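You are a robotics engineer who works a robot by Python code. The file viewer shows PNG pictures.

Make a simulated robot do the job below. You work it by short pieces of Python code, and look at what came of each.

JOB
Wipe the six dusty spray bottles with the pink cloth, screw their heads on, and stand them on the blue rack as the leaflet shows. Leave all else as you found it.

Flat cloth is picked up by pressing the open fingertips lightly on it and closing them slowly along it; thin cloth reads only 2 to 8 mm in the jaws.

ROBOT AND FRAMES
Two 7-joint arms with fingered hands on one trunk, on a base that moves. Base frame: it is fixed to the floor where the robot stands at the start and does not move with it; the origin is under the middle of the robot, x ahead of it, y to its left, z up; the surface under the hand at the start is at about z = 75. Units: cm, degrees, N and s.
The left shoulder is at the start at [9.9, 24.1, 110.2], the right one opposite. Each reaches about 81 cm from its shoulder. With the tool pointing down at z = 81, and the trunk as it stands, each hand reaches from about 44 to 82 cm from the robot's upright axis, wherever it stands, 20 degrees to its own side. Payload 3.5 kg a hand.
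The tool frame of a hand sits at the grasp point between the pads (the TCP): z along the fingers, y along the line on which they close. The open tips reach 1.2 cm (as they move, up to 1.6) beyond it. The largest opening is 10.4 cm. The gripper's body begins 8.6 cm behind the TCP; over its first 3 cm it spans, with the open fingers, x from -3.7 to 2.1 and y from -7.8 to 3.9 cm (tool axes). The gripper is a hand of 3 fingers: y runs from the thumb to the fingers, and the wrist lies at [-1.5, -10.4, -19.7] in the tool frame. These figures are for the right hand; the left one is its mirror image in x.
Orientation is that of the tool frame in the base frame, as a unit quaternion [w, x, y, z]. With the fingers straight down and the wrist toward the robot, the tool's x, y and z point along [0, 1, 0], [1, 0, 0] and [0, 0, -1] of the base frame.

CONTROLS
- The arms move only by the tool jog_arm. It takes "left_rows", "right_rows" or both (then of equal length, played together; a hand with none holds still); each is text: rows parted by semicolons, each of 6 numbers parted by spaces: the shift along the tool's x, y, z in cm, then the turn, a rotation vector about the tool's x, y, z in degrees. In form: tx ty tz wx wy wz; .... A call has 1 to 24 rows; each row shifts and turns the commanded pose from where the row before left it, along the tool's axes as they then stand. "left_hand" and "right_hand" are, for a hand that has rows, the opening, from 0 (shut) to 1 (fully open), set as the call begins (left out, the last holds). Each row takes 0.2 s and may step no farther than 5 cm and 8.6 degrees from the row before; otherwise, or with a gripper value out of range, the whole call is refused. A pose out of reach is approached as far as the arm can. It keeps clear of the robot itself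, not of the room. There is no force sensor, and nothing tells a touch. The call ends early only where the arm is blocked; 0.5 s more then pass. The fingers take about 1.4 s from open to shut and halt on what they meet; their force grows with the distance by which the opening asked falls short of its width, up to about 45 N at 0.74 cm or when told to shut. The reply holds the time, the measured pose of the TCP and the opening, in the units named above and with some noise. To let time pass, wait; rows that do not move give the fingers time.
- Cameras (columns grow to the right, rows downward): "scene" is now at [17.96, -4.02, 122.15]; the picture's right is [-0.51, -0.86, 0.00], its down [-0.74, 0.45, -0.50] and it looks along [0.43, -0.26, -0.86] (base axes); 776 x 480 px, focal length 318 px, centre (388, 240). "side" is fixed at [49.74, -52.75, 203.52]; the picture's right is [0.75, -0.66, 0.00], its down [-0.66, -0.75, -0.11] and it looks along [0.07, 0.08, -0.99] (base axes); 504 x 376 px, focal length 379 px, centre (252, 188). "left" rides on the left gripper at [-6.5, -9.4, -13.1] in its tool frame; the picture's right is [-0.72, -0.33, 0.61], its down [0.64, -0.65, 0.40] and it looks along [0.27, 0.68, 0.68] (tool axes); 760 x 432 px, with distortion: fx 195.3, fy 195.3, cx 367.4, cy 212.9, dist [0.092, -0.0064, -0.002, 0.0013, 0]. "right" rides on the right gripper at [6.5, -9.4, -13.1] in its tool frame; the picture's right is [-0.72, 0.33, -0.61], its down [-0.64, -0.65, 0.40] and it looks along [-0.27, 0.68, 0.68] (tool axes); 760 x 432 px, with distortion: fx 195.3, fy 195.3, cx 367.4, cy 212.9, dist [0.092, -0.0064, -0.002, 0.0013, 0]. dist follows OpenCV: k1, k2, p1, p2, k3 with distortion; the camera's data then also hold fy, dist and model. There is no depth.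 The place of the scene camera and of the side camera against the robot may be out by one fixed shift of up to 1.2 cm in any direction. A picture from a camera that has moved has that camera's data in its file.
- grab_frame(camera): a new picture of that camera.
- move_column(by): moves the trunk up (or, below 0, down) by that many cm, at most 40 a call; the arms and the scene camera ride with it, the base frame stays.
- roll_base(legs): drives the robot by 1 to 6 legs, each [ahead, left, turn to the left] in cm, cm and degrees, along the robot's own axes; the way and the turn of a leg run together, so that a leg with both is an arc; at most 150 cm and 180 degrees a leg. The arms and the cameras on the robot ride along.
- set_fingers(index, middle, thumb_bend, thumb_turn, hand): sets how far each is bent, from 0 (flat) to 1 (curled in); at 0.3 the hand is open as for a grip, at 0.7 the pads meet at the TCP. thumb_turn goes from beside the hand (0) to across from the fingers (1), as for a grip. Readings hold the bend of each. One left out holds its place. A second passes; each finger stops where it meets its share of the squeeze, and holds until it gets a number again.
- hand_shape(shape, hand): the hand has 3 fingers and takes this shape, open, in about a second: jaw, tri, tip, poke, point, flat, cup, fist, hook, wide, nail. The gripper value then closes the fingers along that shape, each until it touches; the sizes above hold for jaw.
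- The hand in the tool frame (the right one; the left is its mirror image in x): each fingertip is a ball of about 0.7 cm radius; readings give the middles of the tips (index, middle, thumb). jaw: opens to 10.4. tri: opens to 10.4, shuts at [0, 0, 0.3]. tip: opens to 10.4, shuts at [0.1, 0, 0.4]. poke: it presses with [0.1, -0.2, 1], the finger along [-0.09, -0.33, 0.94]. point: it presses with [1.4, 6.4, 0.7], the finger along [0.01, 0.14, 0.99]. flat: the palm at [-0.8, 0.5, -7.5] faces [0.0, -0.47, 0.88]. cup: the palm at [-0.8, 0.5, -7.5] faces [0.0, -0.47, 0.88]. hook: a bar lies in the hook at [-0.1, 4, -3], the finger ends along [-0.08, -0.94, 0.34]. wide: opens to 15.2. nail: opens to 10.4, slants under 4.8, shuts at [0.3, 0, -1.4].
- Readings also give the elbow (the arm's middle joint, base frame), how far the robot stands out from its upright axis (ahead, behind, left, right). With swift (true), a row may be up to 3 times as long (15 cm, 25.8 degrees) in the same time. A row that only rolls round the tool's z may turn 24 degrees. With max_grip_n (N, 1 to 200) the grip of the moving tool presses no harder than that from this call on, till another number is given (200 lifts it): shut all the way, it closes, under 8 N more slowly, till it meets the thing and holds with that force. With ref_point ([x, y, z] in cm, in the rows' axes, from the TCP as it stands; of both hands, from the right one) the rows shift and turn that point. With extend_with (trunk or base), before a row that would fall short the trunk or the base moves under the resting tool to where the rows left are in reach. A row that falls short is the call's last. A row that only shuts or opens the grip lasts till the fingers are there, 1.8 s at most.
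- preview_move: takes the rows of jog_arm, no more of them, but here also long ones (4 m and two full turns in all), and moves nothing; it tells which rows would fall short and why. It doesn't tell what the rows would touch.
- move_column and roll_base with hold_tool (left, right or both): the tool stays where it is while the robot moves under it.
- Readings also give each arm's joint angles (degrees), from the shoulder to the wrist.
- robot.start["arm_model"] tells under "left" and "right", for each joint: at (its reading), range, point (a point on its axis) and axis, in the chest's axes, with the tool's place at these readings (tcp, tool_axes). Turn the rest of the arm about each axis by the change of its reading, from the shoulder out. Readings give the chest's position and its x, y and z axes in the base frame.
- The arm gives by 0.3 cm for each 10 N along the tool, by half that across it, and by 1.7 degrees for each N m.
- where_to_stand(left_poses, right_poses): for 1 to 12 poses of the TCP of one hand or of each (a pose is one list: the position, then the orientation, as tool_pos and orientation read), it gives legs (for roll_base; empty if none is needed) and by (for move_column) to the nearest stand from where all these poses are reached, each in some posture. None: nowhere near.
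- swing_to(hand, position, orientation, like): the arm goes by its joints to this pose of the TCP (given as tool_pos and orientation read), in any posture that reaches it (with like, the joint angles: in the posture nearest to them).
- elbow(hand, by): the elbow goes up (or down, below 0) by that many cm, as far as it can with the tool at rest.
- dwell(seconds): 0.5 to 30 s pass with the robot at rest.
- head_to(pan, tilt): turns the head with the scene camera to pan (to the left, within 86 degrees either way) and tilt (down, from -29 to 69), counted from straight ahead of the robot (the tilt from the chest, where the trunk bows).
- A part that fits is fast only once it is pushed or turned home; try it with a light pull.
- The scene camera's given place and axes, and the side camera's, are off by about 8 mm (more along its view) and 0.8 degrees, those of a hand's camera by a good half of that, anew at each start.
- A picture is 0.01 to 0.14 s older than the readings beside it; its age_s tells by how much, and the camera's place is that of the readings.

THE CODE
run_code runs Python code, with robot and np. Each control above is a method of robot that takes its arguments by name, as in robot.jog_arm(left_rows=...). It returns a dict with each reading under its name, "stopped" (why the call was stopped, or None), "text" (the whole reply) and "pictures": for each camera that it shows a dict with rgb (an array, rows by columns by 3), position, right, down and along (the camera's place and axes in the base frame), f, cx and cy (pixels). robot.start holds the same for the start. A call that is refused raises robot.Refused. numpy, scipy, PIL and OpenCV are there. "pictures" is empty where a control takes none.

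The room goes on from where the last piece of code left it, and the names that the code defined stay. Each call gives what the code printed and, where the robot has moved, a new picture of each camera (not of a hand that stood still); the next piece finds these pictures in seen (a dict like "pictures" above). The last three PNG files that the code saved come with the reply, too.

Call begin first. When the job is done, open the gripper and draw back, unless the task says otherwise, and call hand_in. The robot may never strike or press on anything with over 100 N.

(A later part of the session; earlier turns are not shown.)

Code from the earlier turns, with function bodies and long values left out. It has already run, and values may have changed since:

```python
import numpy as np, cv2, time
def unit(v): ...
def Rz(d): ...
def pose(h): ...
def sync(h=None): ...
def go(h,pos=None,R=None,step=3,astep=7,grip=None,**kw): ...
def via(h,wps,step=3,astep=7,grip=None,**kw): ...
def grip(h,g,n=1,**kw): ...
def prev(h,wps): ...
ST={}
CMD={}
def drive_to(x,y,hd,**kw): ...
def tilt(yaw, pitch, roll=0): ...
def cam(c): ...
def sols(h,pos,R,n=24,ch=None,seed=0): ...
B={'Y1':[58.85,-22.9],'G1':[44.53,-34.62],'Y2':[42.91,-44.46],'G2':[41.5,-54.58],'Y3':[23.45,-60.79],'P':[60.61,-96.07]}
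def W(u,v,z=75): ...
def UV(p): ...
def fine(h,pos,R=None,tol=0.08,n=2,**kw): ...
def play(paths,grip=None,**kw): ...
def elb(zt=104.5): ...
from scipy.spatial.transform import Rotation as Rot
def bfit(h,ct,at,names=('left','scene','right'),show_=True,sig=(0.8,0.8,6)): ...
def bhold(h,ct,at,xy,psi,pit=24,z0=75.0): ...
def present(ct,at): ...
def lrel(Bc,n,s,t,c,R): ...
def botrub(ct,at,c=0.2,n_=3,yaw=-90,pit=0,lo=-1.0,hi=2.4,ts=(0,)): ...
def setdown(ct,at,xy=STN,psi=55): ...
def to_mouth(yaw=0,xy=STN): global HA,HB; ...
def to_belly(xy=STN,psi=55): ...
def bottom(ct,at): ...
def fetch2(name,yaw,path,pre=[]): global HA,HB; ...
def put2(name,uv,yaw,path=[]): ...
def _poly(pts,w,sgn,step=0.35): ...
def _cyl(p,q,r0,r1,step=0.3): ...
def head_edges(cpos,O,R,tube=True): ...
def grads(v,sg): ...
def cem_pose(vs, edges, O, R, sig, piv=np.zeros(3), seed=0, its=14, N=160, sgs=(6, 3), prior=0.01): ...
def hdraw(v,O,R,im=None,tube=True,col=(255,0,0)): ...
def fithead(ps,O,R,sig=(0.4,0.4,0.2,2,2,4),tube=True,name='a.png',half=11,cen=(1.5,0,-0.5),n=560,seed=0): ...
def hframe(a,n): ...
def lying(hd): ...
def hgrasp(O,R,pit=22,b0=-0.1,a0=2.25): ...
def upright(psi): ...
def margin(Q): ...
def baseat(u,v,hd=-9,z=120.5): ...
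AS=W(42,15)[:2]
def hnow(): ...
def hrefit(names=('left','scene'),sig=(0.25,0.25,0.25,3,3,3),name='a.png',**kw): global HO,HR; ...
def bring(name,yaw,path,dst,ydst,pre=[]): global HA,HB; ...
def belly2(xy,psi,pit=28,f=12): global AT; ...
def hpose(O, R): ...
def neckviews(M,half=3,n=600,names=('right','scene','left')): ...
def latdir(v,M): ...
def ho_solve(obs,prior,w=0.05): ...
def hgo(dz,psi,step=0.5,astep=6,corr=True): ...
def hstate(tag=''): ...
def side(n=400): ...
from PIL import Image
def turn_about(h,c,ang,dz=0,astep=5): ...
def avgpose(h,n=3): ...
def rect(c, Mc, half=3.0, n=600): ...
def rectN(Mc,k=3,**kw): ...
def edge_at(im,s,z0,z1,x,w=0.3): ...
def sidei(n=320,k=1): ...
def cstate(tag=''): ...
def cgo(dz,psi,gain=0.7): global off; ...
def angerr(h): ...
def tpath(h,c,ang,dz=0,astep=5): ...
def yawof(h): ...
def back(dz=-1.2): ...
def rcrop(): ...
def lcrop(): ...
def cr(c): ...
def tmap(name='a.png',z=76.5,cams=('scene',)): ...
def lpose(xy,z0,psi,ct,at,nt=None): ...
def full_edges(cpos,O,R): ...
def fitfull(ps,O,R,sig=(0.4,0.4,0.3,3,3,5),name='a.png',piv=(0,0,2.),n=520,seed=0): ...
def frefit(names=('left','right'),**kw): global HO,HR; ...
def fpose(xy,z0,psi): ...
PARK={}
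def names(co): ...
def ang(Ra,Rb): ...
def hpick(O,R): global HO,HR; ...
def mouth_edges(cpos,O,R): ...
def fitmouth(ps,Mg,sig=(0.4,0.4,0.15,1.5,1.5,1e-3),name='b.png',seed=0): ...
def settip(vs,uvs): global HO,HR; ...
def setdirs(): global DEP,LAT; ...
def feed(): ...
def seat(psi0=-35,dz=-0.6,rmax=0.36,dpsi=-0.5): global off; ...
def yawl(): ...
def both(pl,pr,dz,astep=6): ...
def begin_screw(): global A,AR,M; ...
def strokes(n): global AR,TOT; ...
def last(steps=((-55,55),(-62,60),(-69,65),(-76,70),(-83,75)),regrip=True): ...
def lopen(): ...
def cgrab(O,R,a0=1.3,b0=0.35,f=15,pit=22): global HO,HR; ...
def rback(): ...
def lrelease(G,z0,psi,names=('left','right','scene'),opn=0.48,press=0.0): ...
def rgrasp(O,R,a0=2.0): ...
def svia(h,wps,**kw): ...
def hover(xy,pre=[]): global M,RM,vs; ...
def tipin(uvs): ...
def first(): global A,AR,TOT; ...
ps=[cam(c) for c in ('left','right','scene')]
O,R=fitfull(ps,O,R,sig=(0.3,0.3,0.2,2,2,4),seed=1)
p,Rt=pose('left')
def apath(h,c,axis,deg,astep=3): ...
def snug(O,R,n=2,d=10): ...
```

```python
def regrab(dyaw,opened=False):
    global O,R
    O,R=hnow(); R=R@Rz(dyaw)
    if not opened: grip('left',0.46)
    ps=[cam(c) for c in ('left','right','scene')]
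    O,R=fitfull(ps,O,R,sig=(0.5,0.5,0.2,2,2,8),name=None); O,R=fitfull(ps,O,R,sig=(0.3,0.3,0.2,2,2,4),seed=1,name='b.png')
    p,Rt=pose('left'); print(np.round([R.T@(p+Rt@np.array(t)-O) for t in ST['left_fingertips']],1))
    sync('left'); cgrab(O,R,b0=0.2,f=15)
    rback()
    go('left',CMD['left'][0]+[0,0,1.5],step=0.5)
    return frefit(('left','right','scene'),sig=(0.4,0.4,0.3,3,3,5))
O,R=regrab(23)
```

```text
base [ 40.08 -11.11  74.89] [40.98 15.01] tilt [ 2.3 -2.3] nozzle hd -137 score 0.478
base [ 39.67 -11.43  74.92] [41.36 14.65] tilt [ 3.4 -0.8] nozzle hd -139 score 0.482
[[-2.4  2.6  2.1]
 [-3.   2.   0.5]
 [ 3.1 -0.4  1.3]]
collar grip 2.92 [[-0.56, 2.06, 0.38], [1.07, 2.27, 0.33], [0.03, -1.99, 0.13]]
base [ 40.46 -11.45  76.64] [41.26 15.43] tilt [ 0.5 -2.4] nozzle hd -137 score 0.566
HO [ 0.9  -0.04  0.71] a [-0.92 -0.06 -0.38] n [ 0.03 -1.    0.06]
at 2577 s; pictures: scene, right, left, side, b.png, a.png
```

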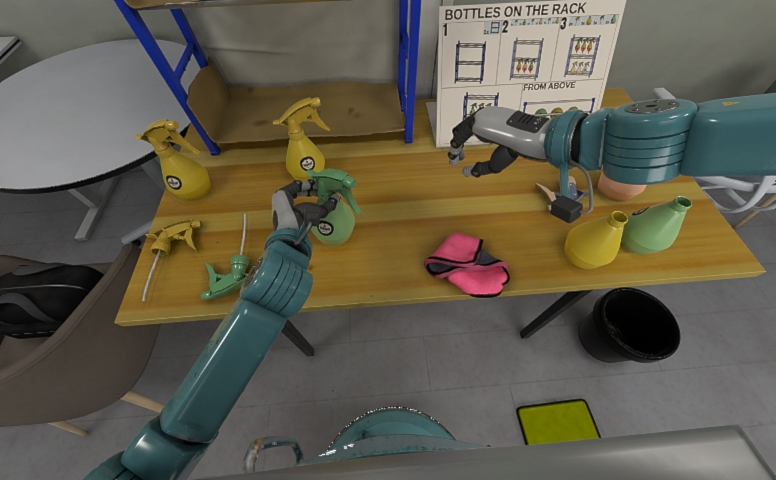

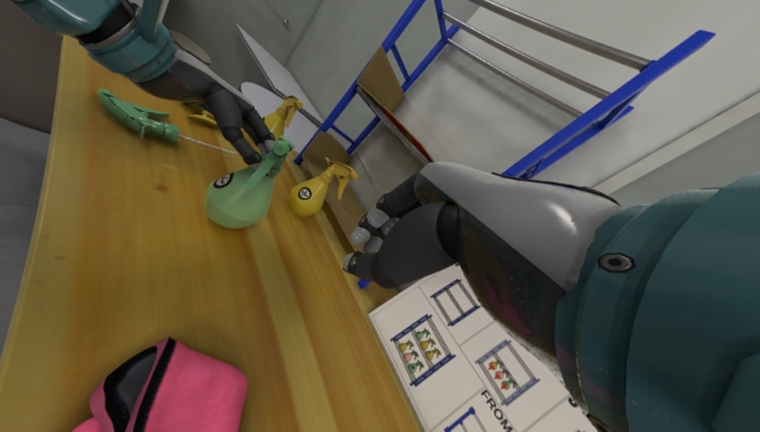

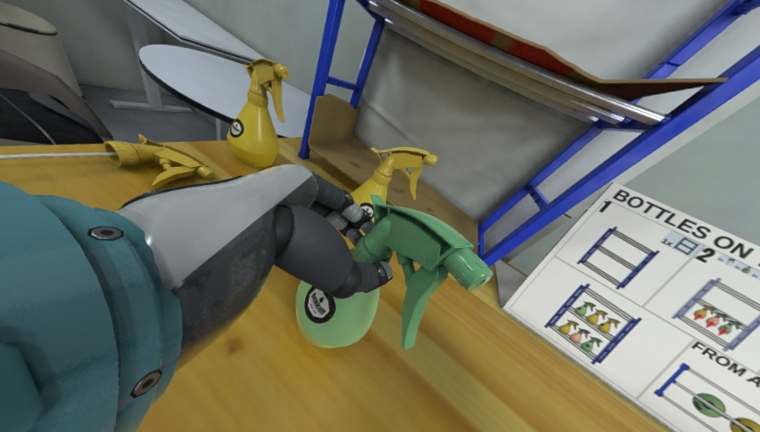

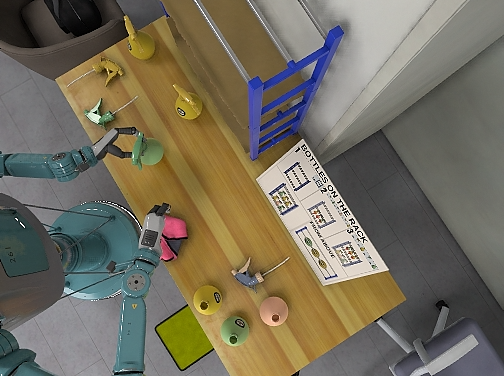

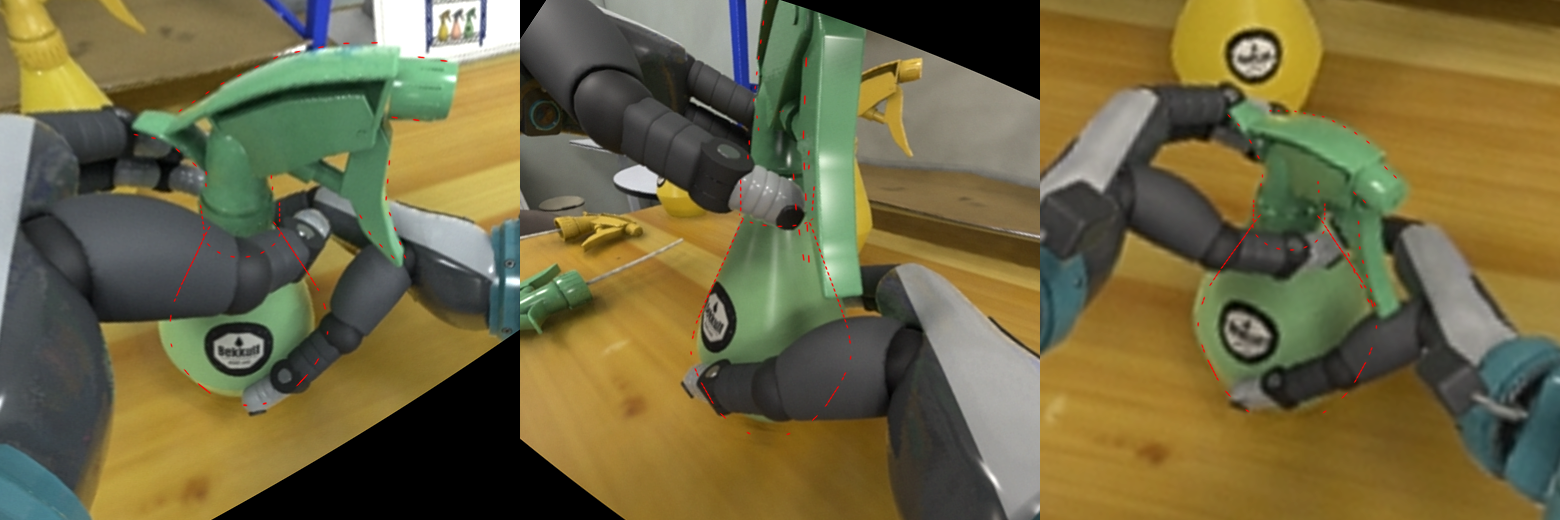

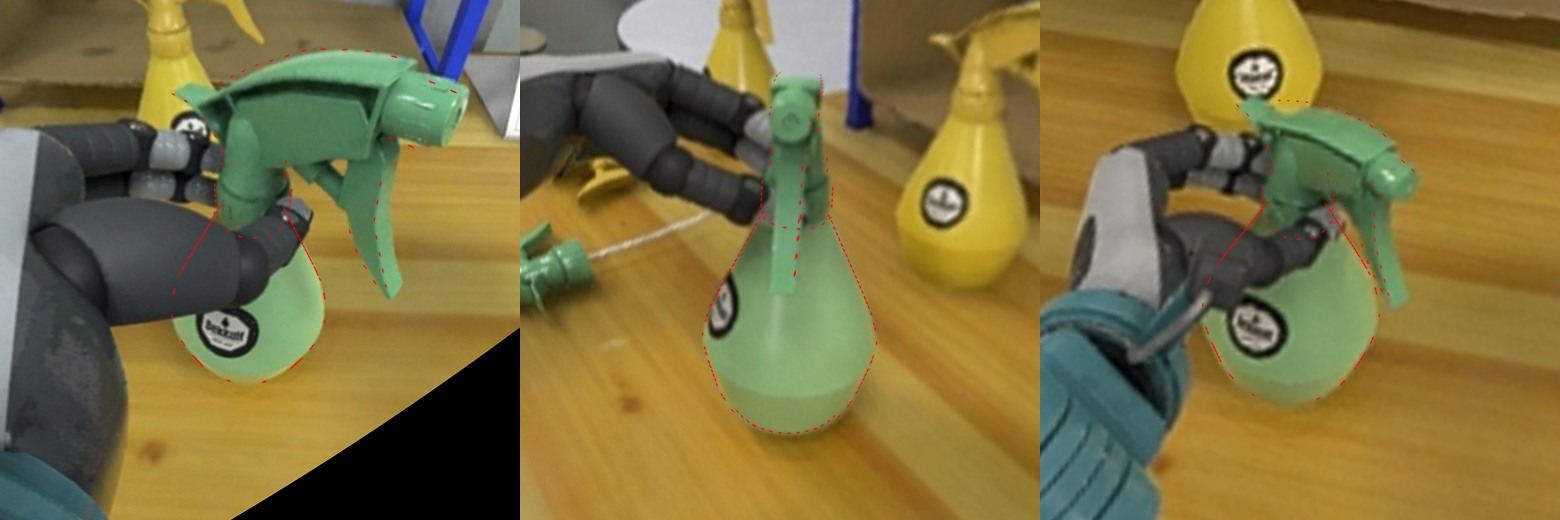

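```python
sync()
svia('left',[fpose(W(42,17),82,-45)],step=2.5)
go('right',W(72,12,100),tilt(20,22))
bq=W(68,-37); drive_to(bq[0],bq[1],-8.8)
G=W(68,30.5)
svia('left',[fpose(W(64,25),81,-35),fpose(G,79,-22),fpose(G,76.3,-22)],step=2.5,astep=7)
print(ST['left_joint angles'],UV(pose('right')[0]))
O,R=frefit(('left','right','scene'),sig=(0.3,0.3,0.3,2,2,4))
```

```text
base [-14.75, -29.21, -9.1] None
[51.0, -12.6, -58.8, 48.3, -40.1, -72.3, 168.4] [90.04 13.04]
base [ 51.45 -40.14  76.12] [67.9  30.73] tilt [-1.4 -1.3] nozzle hd -108 score 0.531
HO [ 0.89 -0.02  0.95] a [-0.91 -0.08 -0.4 ] n [ 0.03 -0.99  0.14]
at 2588 s; pictures: scene, right, left, side, a.png
```

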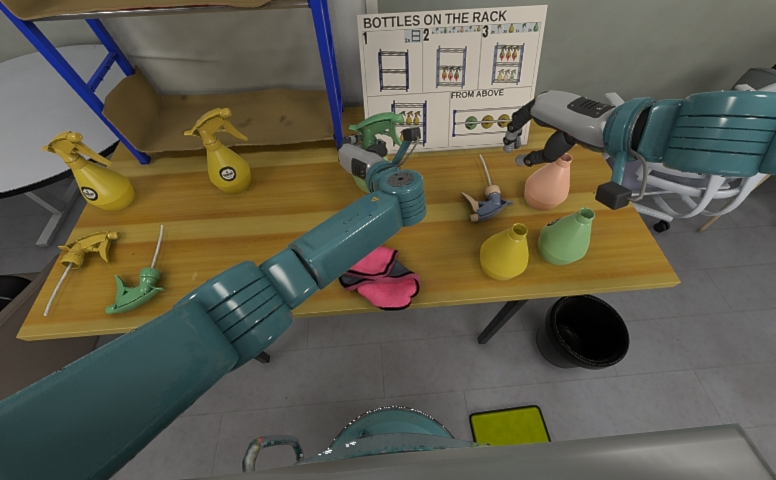

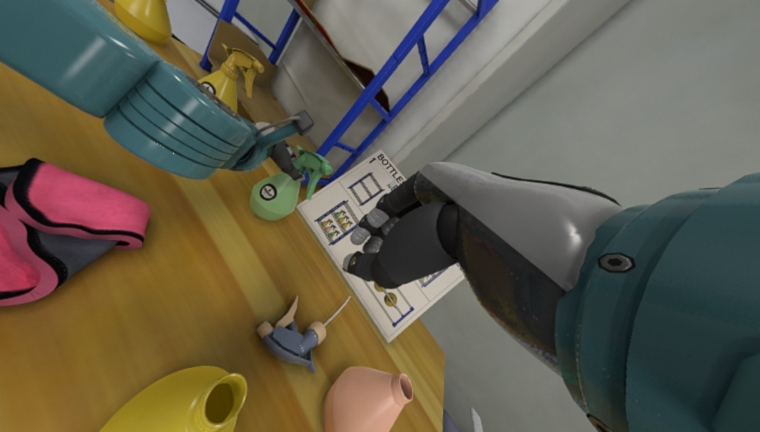

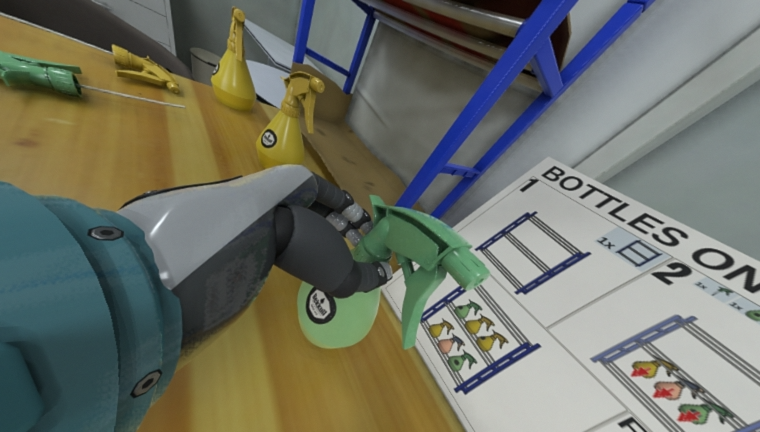

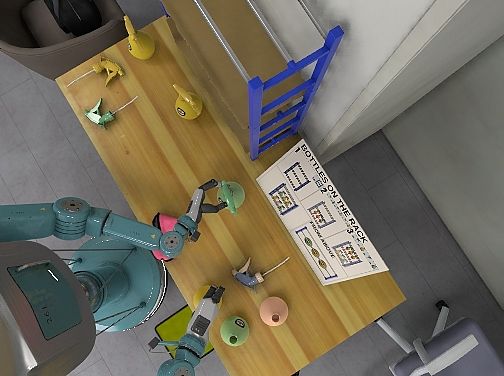

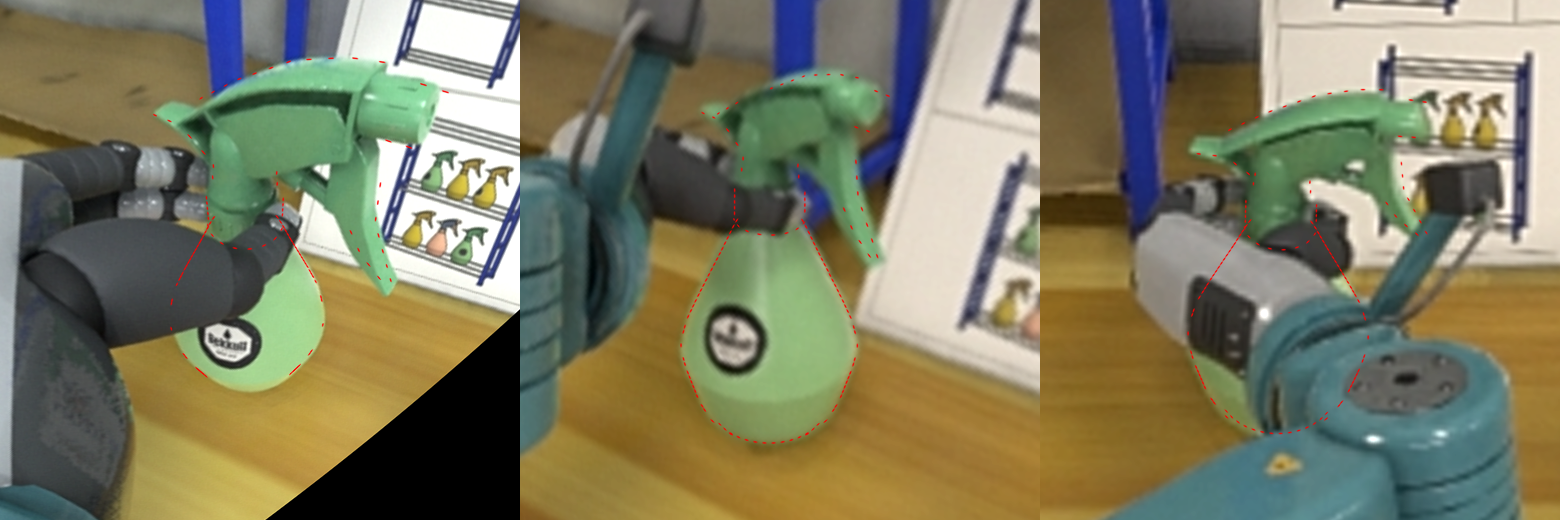

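```python
PARK['G2']=lrelease(G,75.0,-20)
```

```text
set down err [0.29 0.13 0.1 ]
base [ 51.4  -39.77  74.93] [67.55 30.62] tilt [-0.2 -0.8] nozzle hd -107 score 0.524
tips [[-3.2  0.9  1.4]
 [-3.1  0.1 -0.2]
 [ 3.2 -0.6  1.5]]
base [ 51.33 -39.84  74.84] [67.63 30.56] tilt [ 0.1 -0.4] nozzle hd -107 score 0.552
base [ 51.22 -39.79  74.92] [67.59 30.45] tilt [ 0.5 -0.5] nozzle hd -108 score 0.633
at 2596 s; pictures: scene, left, side, b.png, a.png
```

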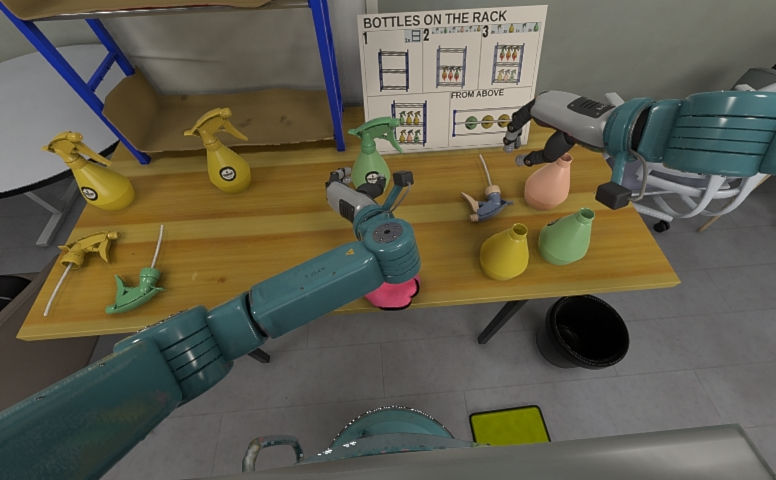

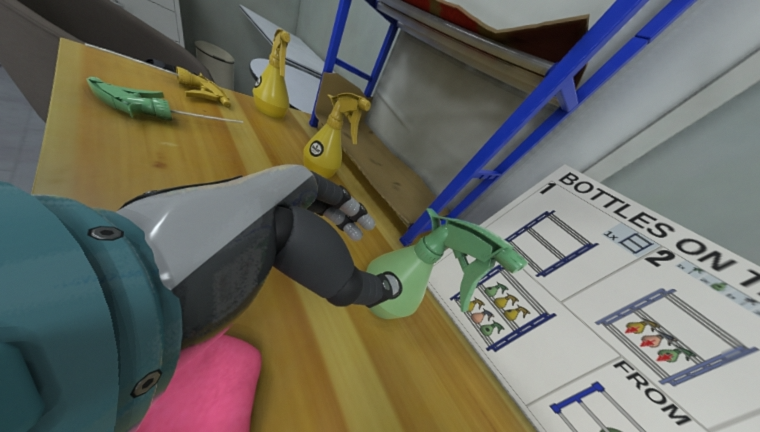

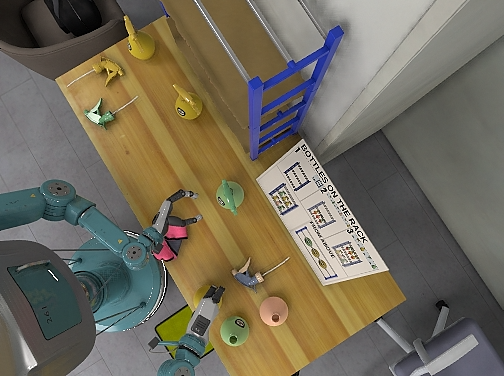

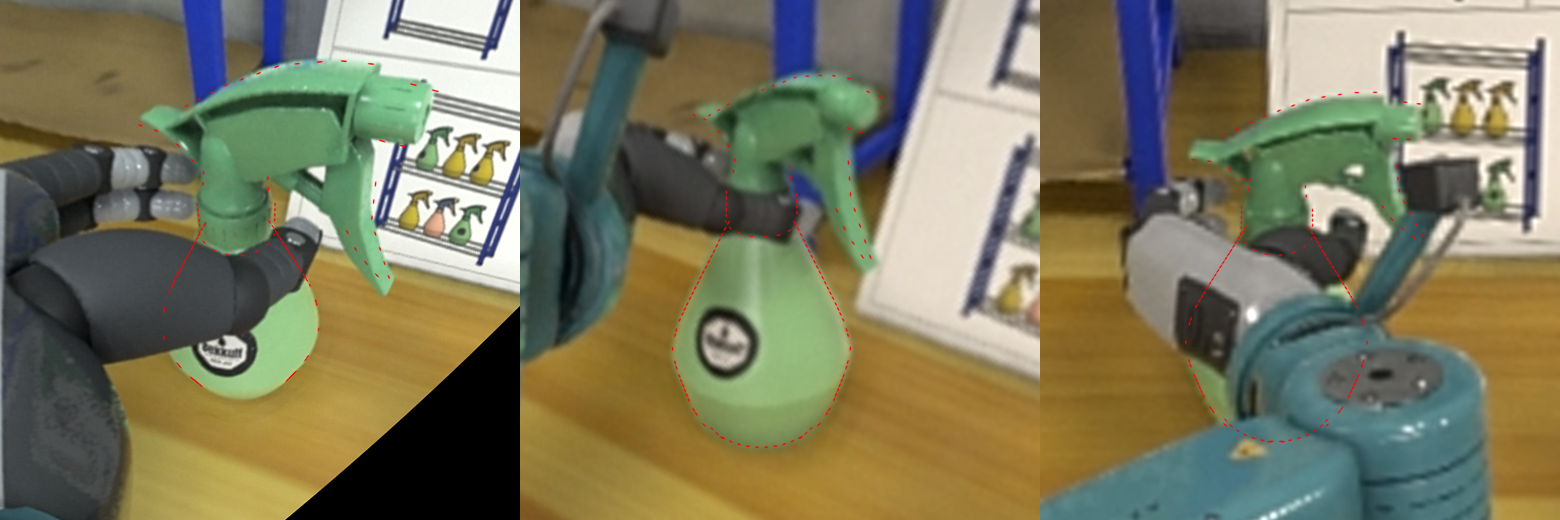

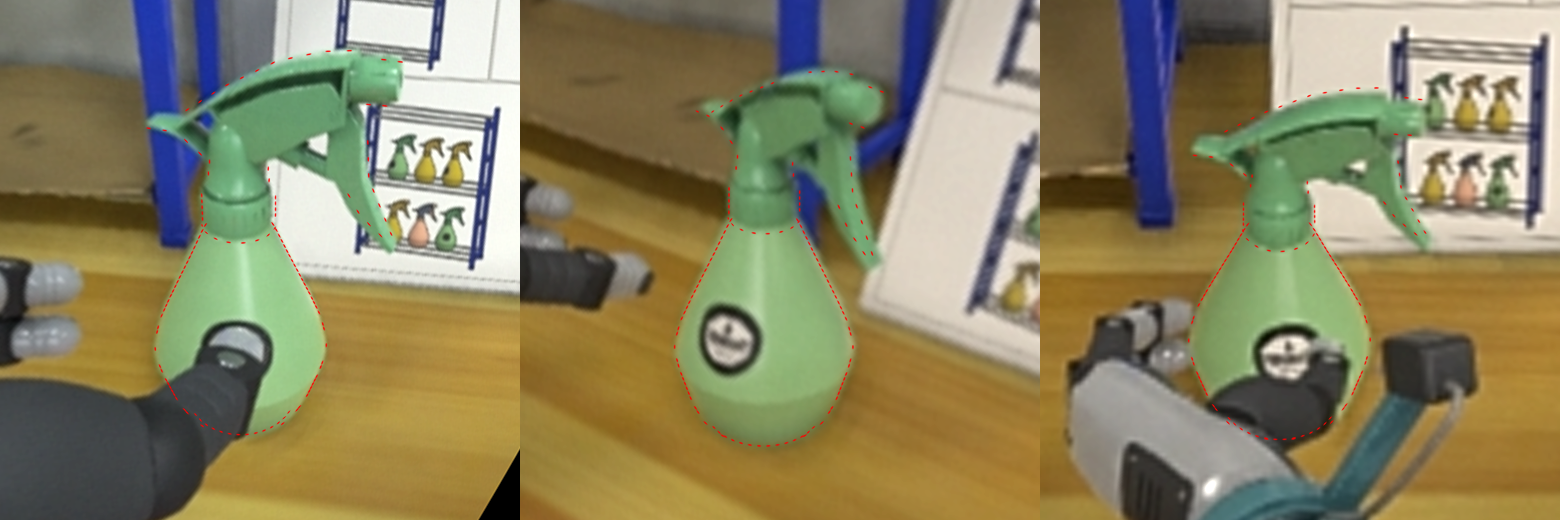

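```python
sync(); p,Rt=CMD['left']
svia('left',[(p+[-3,2,10],Rt),(W(50,16,101),tilt(-50,20)),(W(22,14,100),tilt(-60,10))],step=3,astep=8)
print(ST['left_joint angles'])
bq=W(64,-33); drive_to(bq[0],bq[1],-8.9)
print(UV(B['Y3']))
bring('Y3',15,[(92.5,6.6,15,77.5),(85,16,20,78),(74,19.5,30,78),(58,19,40,78),(44,15.3,50,77)],AS,50)
print(ST['right_joint angles'])
```

```text
[92.5, 76.5, -91.4, 73.5, 134.0, -60.6, -68.4]
base [-11.69, -26.17, -8.8] None
[92.47  6.57]
located [ 23.66 -60.85] [92.67  6.48] moved [-0.12 -0.18] views [array([0.11, 0.02]), array([-0.16,  0.05])]
in: thumb [ 0.23  0.04 -1.31] gap 0.35 [[0.49, 0.38, 0.21], [-1.1, 0.4, 0.29], [0.0, -0.73, 0.19]]
located [ 40.68 -11.44] [41.22 15.65] moved [0.76 0.67] views [array([-0.19, -0.04]), array([ 0.23, -0.01])]
[85.4, -18.9, -87.6, 51.0, 69.3, -52.6, 14.0]
at 2620 s; pictures: scene, right, left, side, b.png
```

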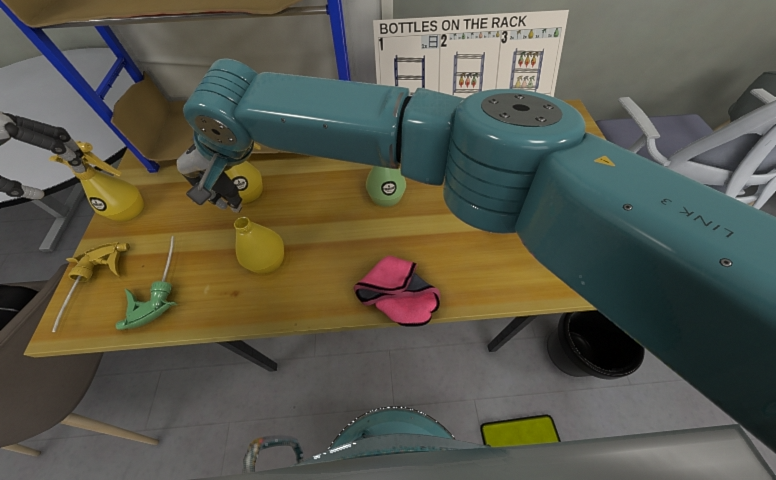

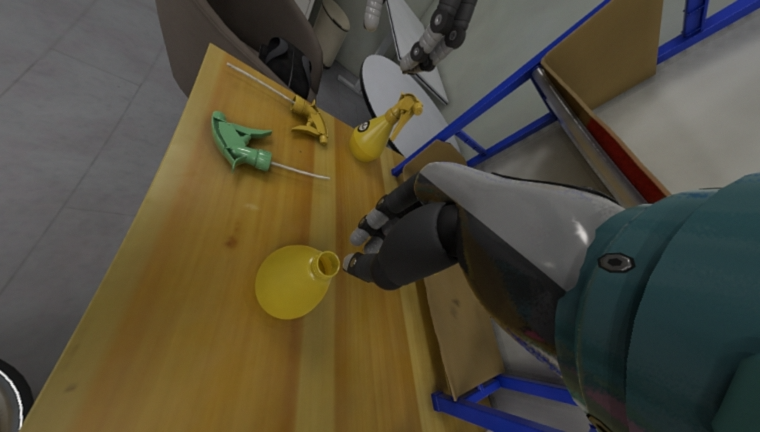

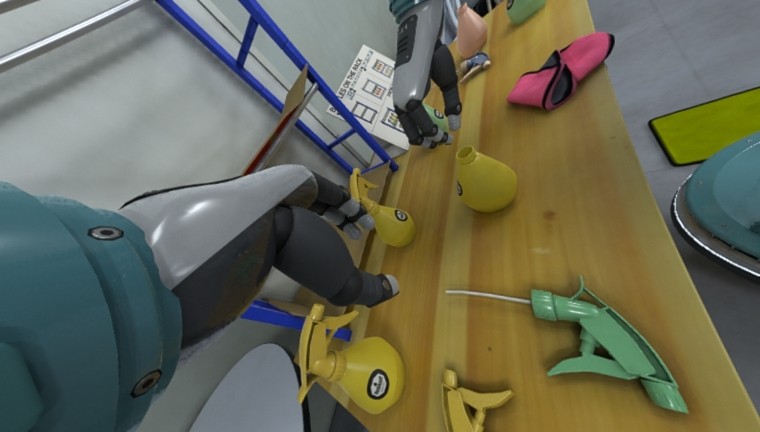

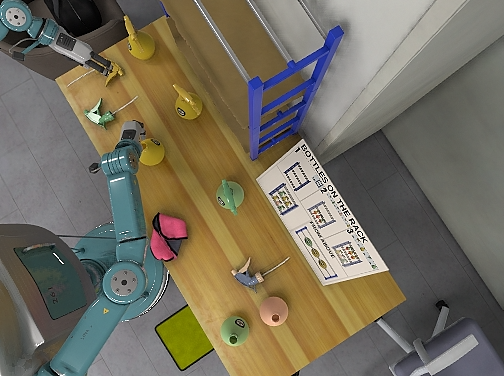

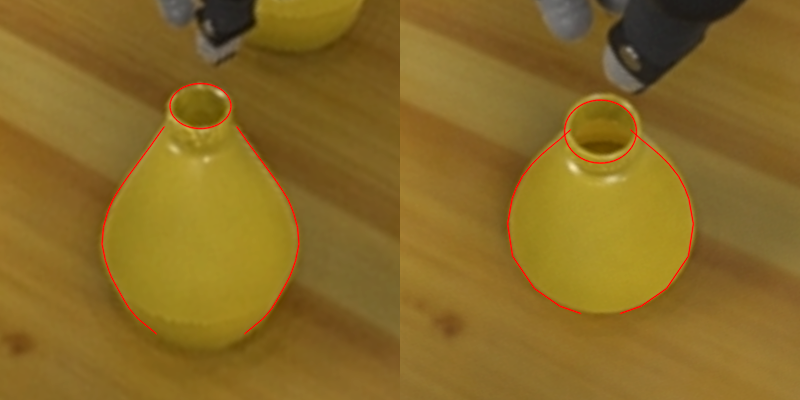

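```python
via('right',[(W(58,16,98),tilt(45,25))],astep=8); elb()
S0=cam('scene'); va=cam('left')
O,R=fithead([va,S0,cam('side')],W(4.9,13.6,76.68),lying(-15),sig=(0.8,0.8,0.15,2,2,5))
print(UV(O),np.degrees(np.arctan2(R[1,2],R[0,2])))
OC,RC=O.copy(),R.copy()
for dr in (0,-30,-50):
  pg,Rg=hgrasp(O,Rz(dr)@R)
  for (u,v,hd) in [(48,-30,-9),(40,-30,-9),(44,-28,15)]:
    S=sols('left',pg,Rg,ch=baseat(u,v,hd))
    S=[np.array(s_[0] if isinstance(s_,tuple) else s_) for s_ in S]
    S=sorted(S,key=lambda q:-margin(q[None]).min())
    print(dr,u,v,hd,len(S),[(np.round(q),round(margin(q[None]).min())) for q in S[:2]])
```

```text
elbow 111.22 -> 104.29 [ 61.  24. -64. 109.  39. -49.  24.]
head [44.09 24.69 76.75] a [ 0.99 -0.13 -0.08] n [-0.13 -0.99 -0.06] score 0.482
[ 4.99 13.42] -7.286915090575954
0 48 -30 -9 5 [(array([  75.,   34., -105.,   56., -117.,   98.,  -67.]), 17), (array([  44.,   -3.,   24.,   56.,  117.,   98., -118.]), 17)]
0 40 -30 -9 2 [(array([  80.,   26., -113.,   59., -106.,   99.,  -57.]), 16), (array([  73.,   28.,  -99.,   59.,   62., -106.,  121.]), 9)]
0 44 -28 15 0 []
-30 48 -30 -9 5 [(array([  25.,    2.,    6.,   82.,  132.,   92., -139.]), 23), (array([  77.,   43., -109.,   82., -134.,   93.,  -72.]), 22)]
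-30 40 -30 -9 4 [(array([  81.,   31., -116.,   82., -125.,   97.,  -63.]), 18), (array([  25.,   -5.,   -1.,   82.,  127.,   98., -133.]), 17)]
-30 44 -28 15 2 [(array([  78.,    2., -113.,   52., -131.,   90.,  -84.]), 25), (array([ 63.,   4., -82.,  53.,  18., -98.,  83.]), 17)]
-50 48 -30 -9 5 [(array([ 15.,   5.,   3.,  96., -39., -83.,  28.]), 28), (array([  15.,    8.,   -1.,   96.,  144.,   86., -149.]), 20)]
-50 40 -30 -9 4 [(array([  16.,    2.,  -10.,   96.,  137.,   92., -143.]), 23), (array([ 15.,  -1.,  -7.,  96., -46., -90.,  34.]), 22)]
-50 44 -28 15 4 [(array([  81.,   10., -119.,   73., -140.,   84.,  -85.]), 24), (array([ 62.,  14., -87.,  73.,  13., -93.,  76.]), 22)]
at 2622 s; pictures: scene, right, side, a.png
```

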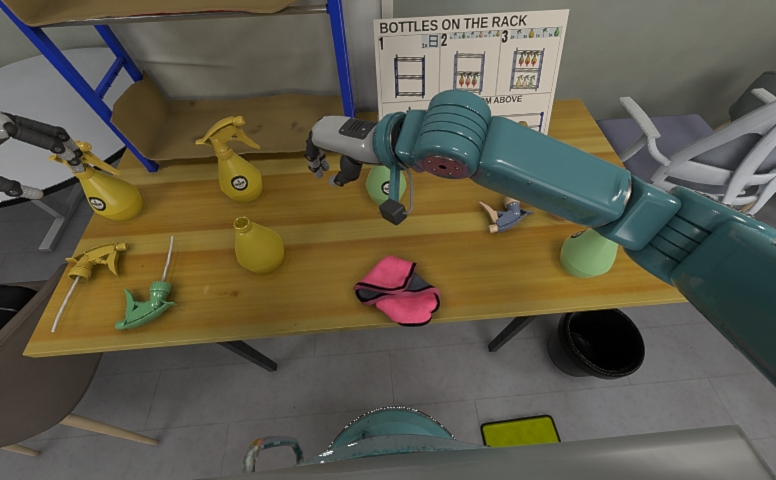

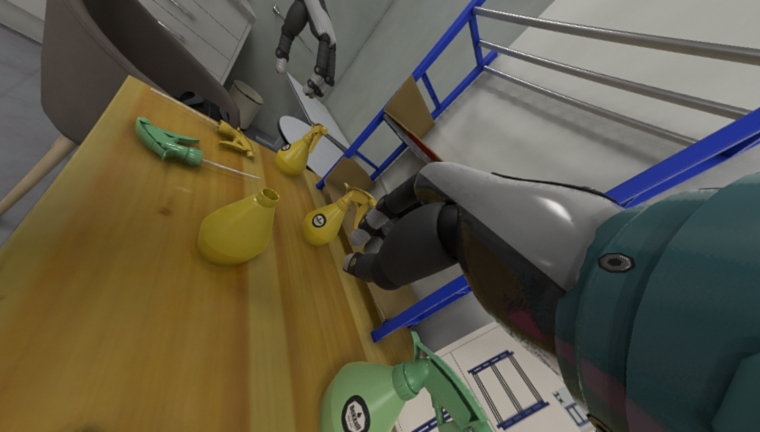

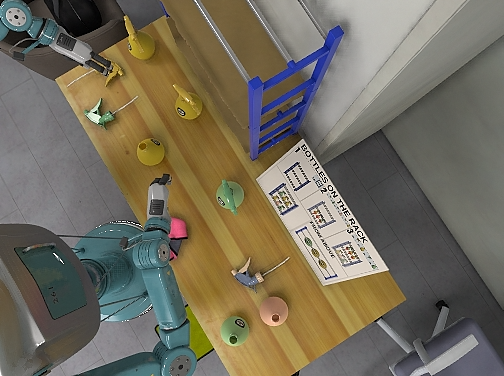

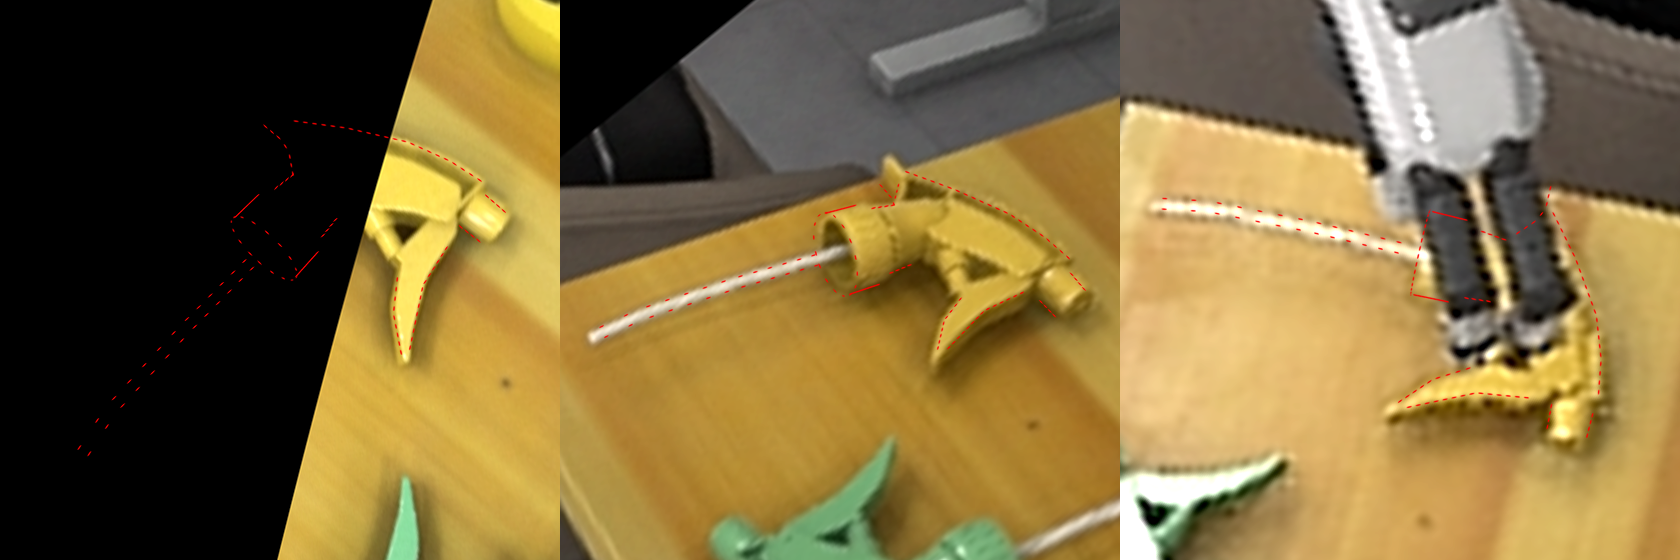

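```python
bq=W(46,-31); drive_to(bq[0],bq[1],-8.9,hold_tool='both')
def fgrasp(O,R,a0=1.0):
    y=unit(np.r_[R[:2,0],0]); z=np.array([0,0,-1.]); return np.r_[(O+R@np.array([0,0,a0]))[:2],76.6],np.c_[np.cross(y,z),y,z]
pg,Rg=fgrasp(OC,RC)
print(ST['left_joint angles'],ST['left_elbow'])
p1=pg+W(4,-1)-W(0,0)
print(prev('left',[(pg+[0,0,16],Rg),(pg,Rg),(p1,Rz(-55)@Rg)]))
```

```text
base [-6.14, -9.83, -8.8] None
[94.2, 76.1, -92.7, 110.9, 105.9, -40.8, -25.6] [18.44, 39.66, 120.09]
every row is in reach
left fingertips at the last pose, as now bent (base frame): [[40.3, 19.7, 76.2], [41.1, 18.2, 76.2], [46.4, 22.1, 76.3]]
at 2627 s; pictures: scene, right, left, side
```

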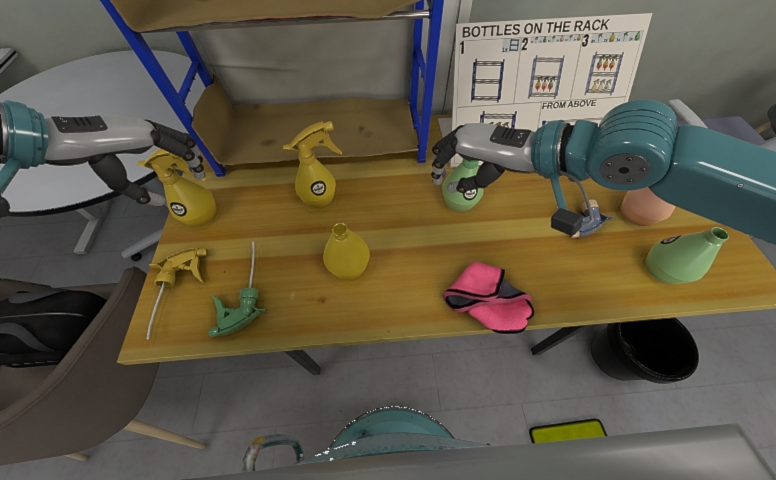

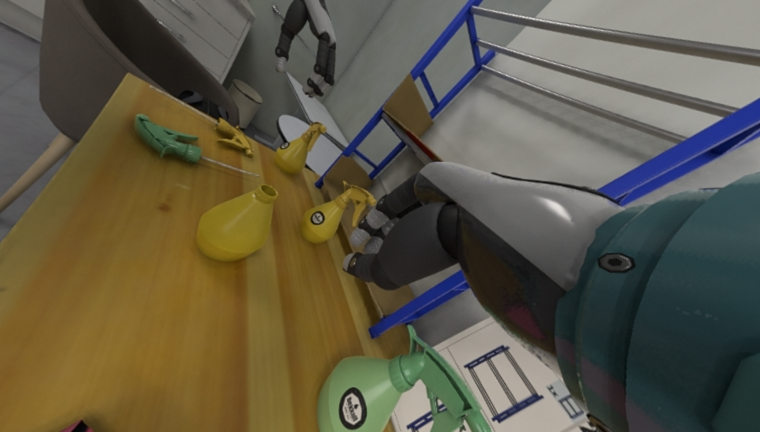

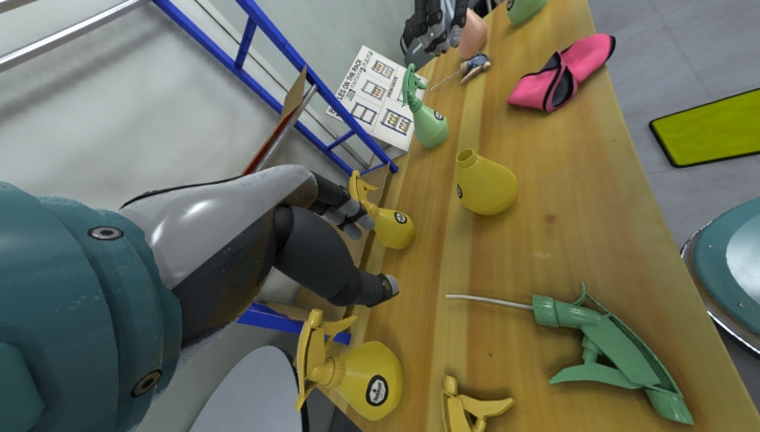

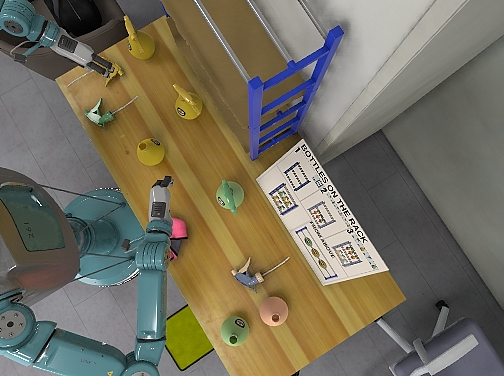

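```python
S0=cam('scene')
svia('left',[(pg+[-2,0,18],Rg),(pg+[0,0,11],Rg)],step=3,astep=8,grip=0.44); va=cam('left')
go('left',pg+[0,0,5],Rg,step=2); vb=cam('left')
O,R=fithead([va,vb,S0],OC,RC,sig=(0.4,0.4,0.15,1.5,1.5,3),name='b.png')
pg,Rg=fgrasp(O,R,0.7); p1=pg+W(4,-1)-W(0,0)
fine('left',pg+[0,0,3],Rg,step=1.5,tol=0.1,n=1); go('left',CMD['left'][0]+[0,0,-3],step=0.8)
print(pose('left')[0]-pg,ST['left_elbow'])
grip('left',0.0,max_grip_n=12); print(ST['left_finger_gap'])
sync('left')
svia('left',[(pg+[0,0,1.0],Rg),(p1+[0,0,1.0],Rz(-55)@Rg)],step=1.0,astep=6)
fine('left',p1+[0,0,0.1],step=0.5,tol=0.15,n=1)
grip('left',0.46)
go('left',CMD['left'][0]+[0,0,3],step=0.8); go('left',CMD['left'][0]+[0,0,5],step=2.5)
Oq=p1+Rz(-55)@(O-pg); Rq=Rz(-55)@R
va=cam('left')
O,R=fithead([va,cam('scene')],Oq,Rq,sig=(0.6,0.6,0.15,2,2,6))
```

```text
head [44.22 24.79 76.71] a [ 0.99 -0.14 -0.07] n [-0.15 -0.99 -0.08] score 0.553
[ 0.04 -0.17 -0.09] [23.79, 33.8, 110.82]
2.58
head [42.99 21.45 76.55] a [ 0.48 -0.88 -0.07] n [-0.88 -0.47 -0.07] score 0.643
at 2641 s; pictures: scene, left, side, b.png, a.png
```

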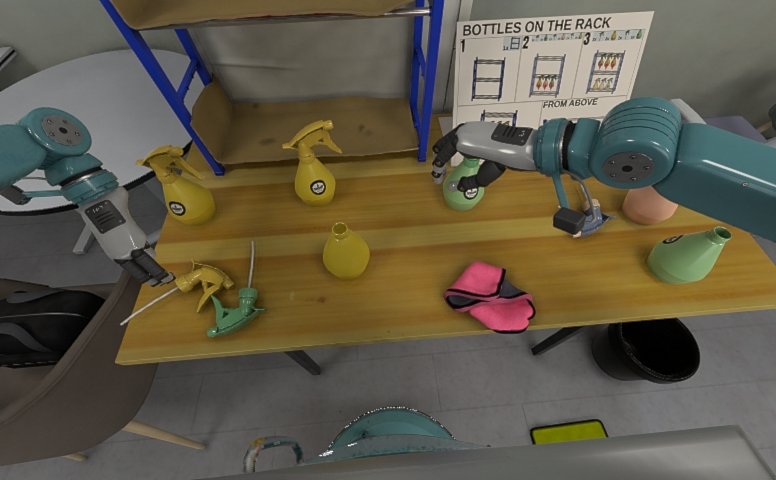

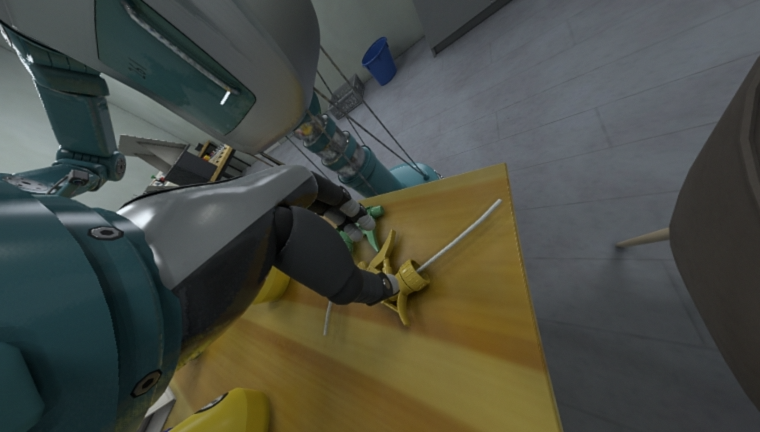

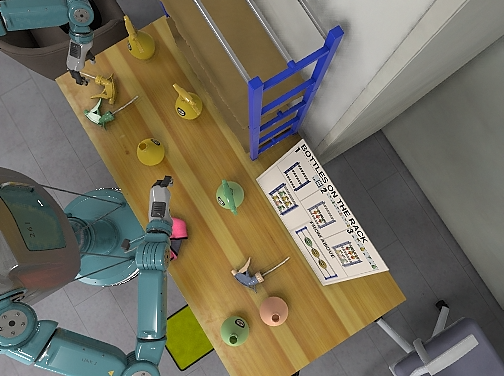

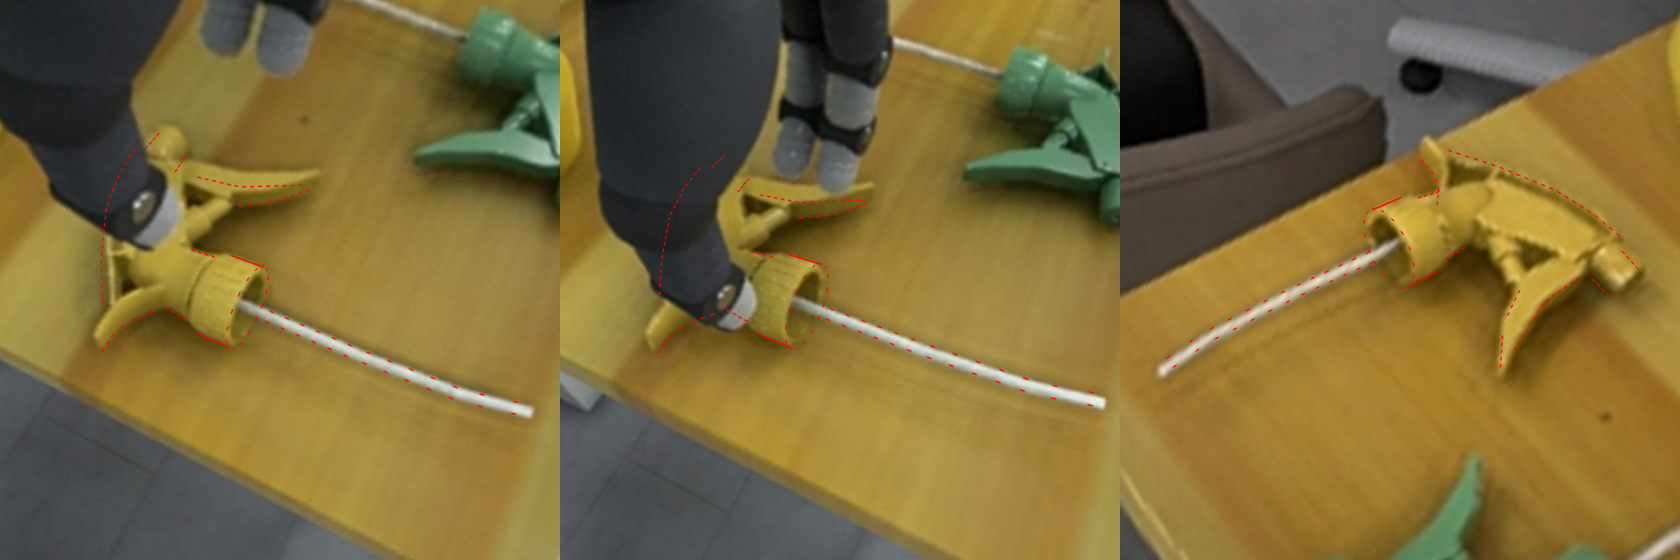

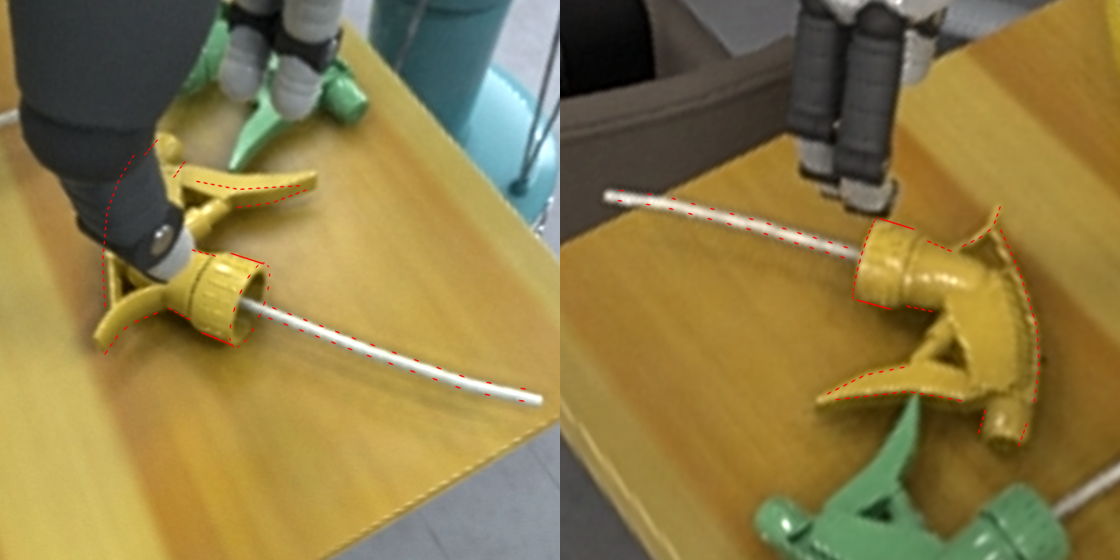

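```python
S0=cam('scene'); pg,Rg=hgrasp(O,R); sync('left')
wps=[(W(8,12,93),tilt(-140,0)),(W(10,12,95),tilt(-90,10)),(W(12,14,94),tilt(-30,10)),(pg+[0,0,11],Rg),(pg+[0,0,6],Rg)]
print(prev('left',wps+[(pg,Rg)]))
svia('left',wps,step=3,astep=8,grip=0.44); print(ST['left_joint angles'])
O,R=fithead([cam('left'),va,S0],O,R,sig=(0.3,0.3,0.1,1,1,2),seed=1,name='b.png')
```

```text
every row is in reach
left fingertips at the last pose, as now bent (base frame): [[47.1, 20.7, 75.9], [46.4, 22.0, 76.6], [41.3, 18.1, 75.8]]
[73.7, 49.9, -99.2, 106.4, 30.3, -100.8, 94.9]
head [42.99 21.48 76.52] a [ 0.48 -0.87 -0.08] n [-0.88 -0.48 -0.06] score 0.635
at 2648 s; pictures: scene, left, side, b.png
```

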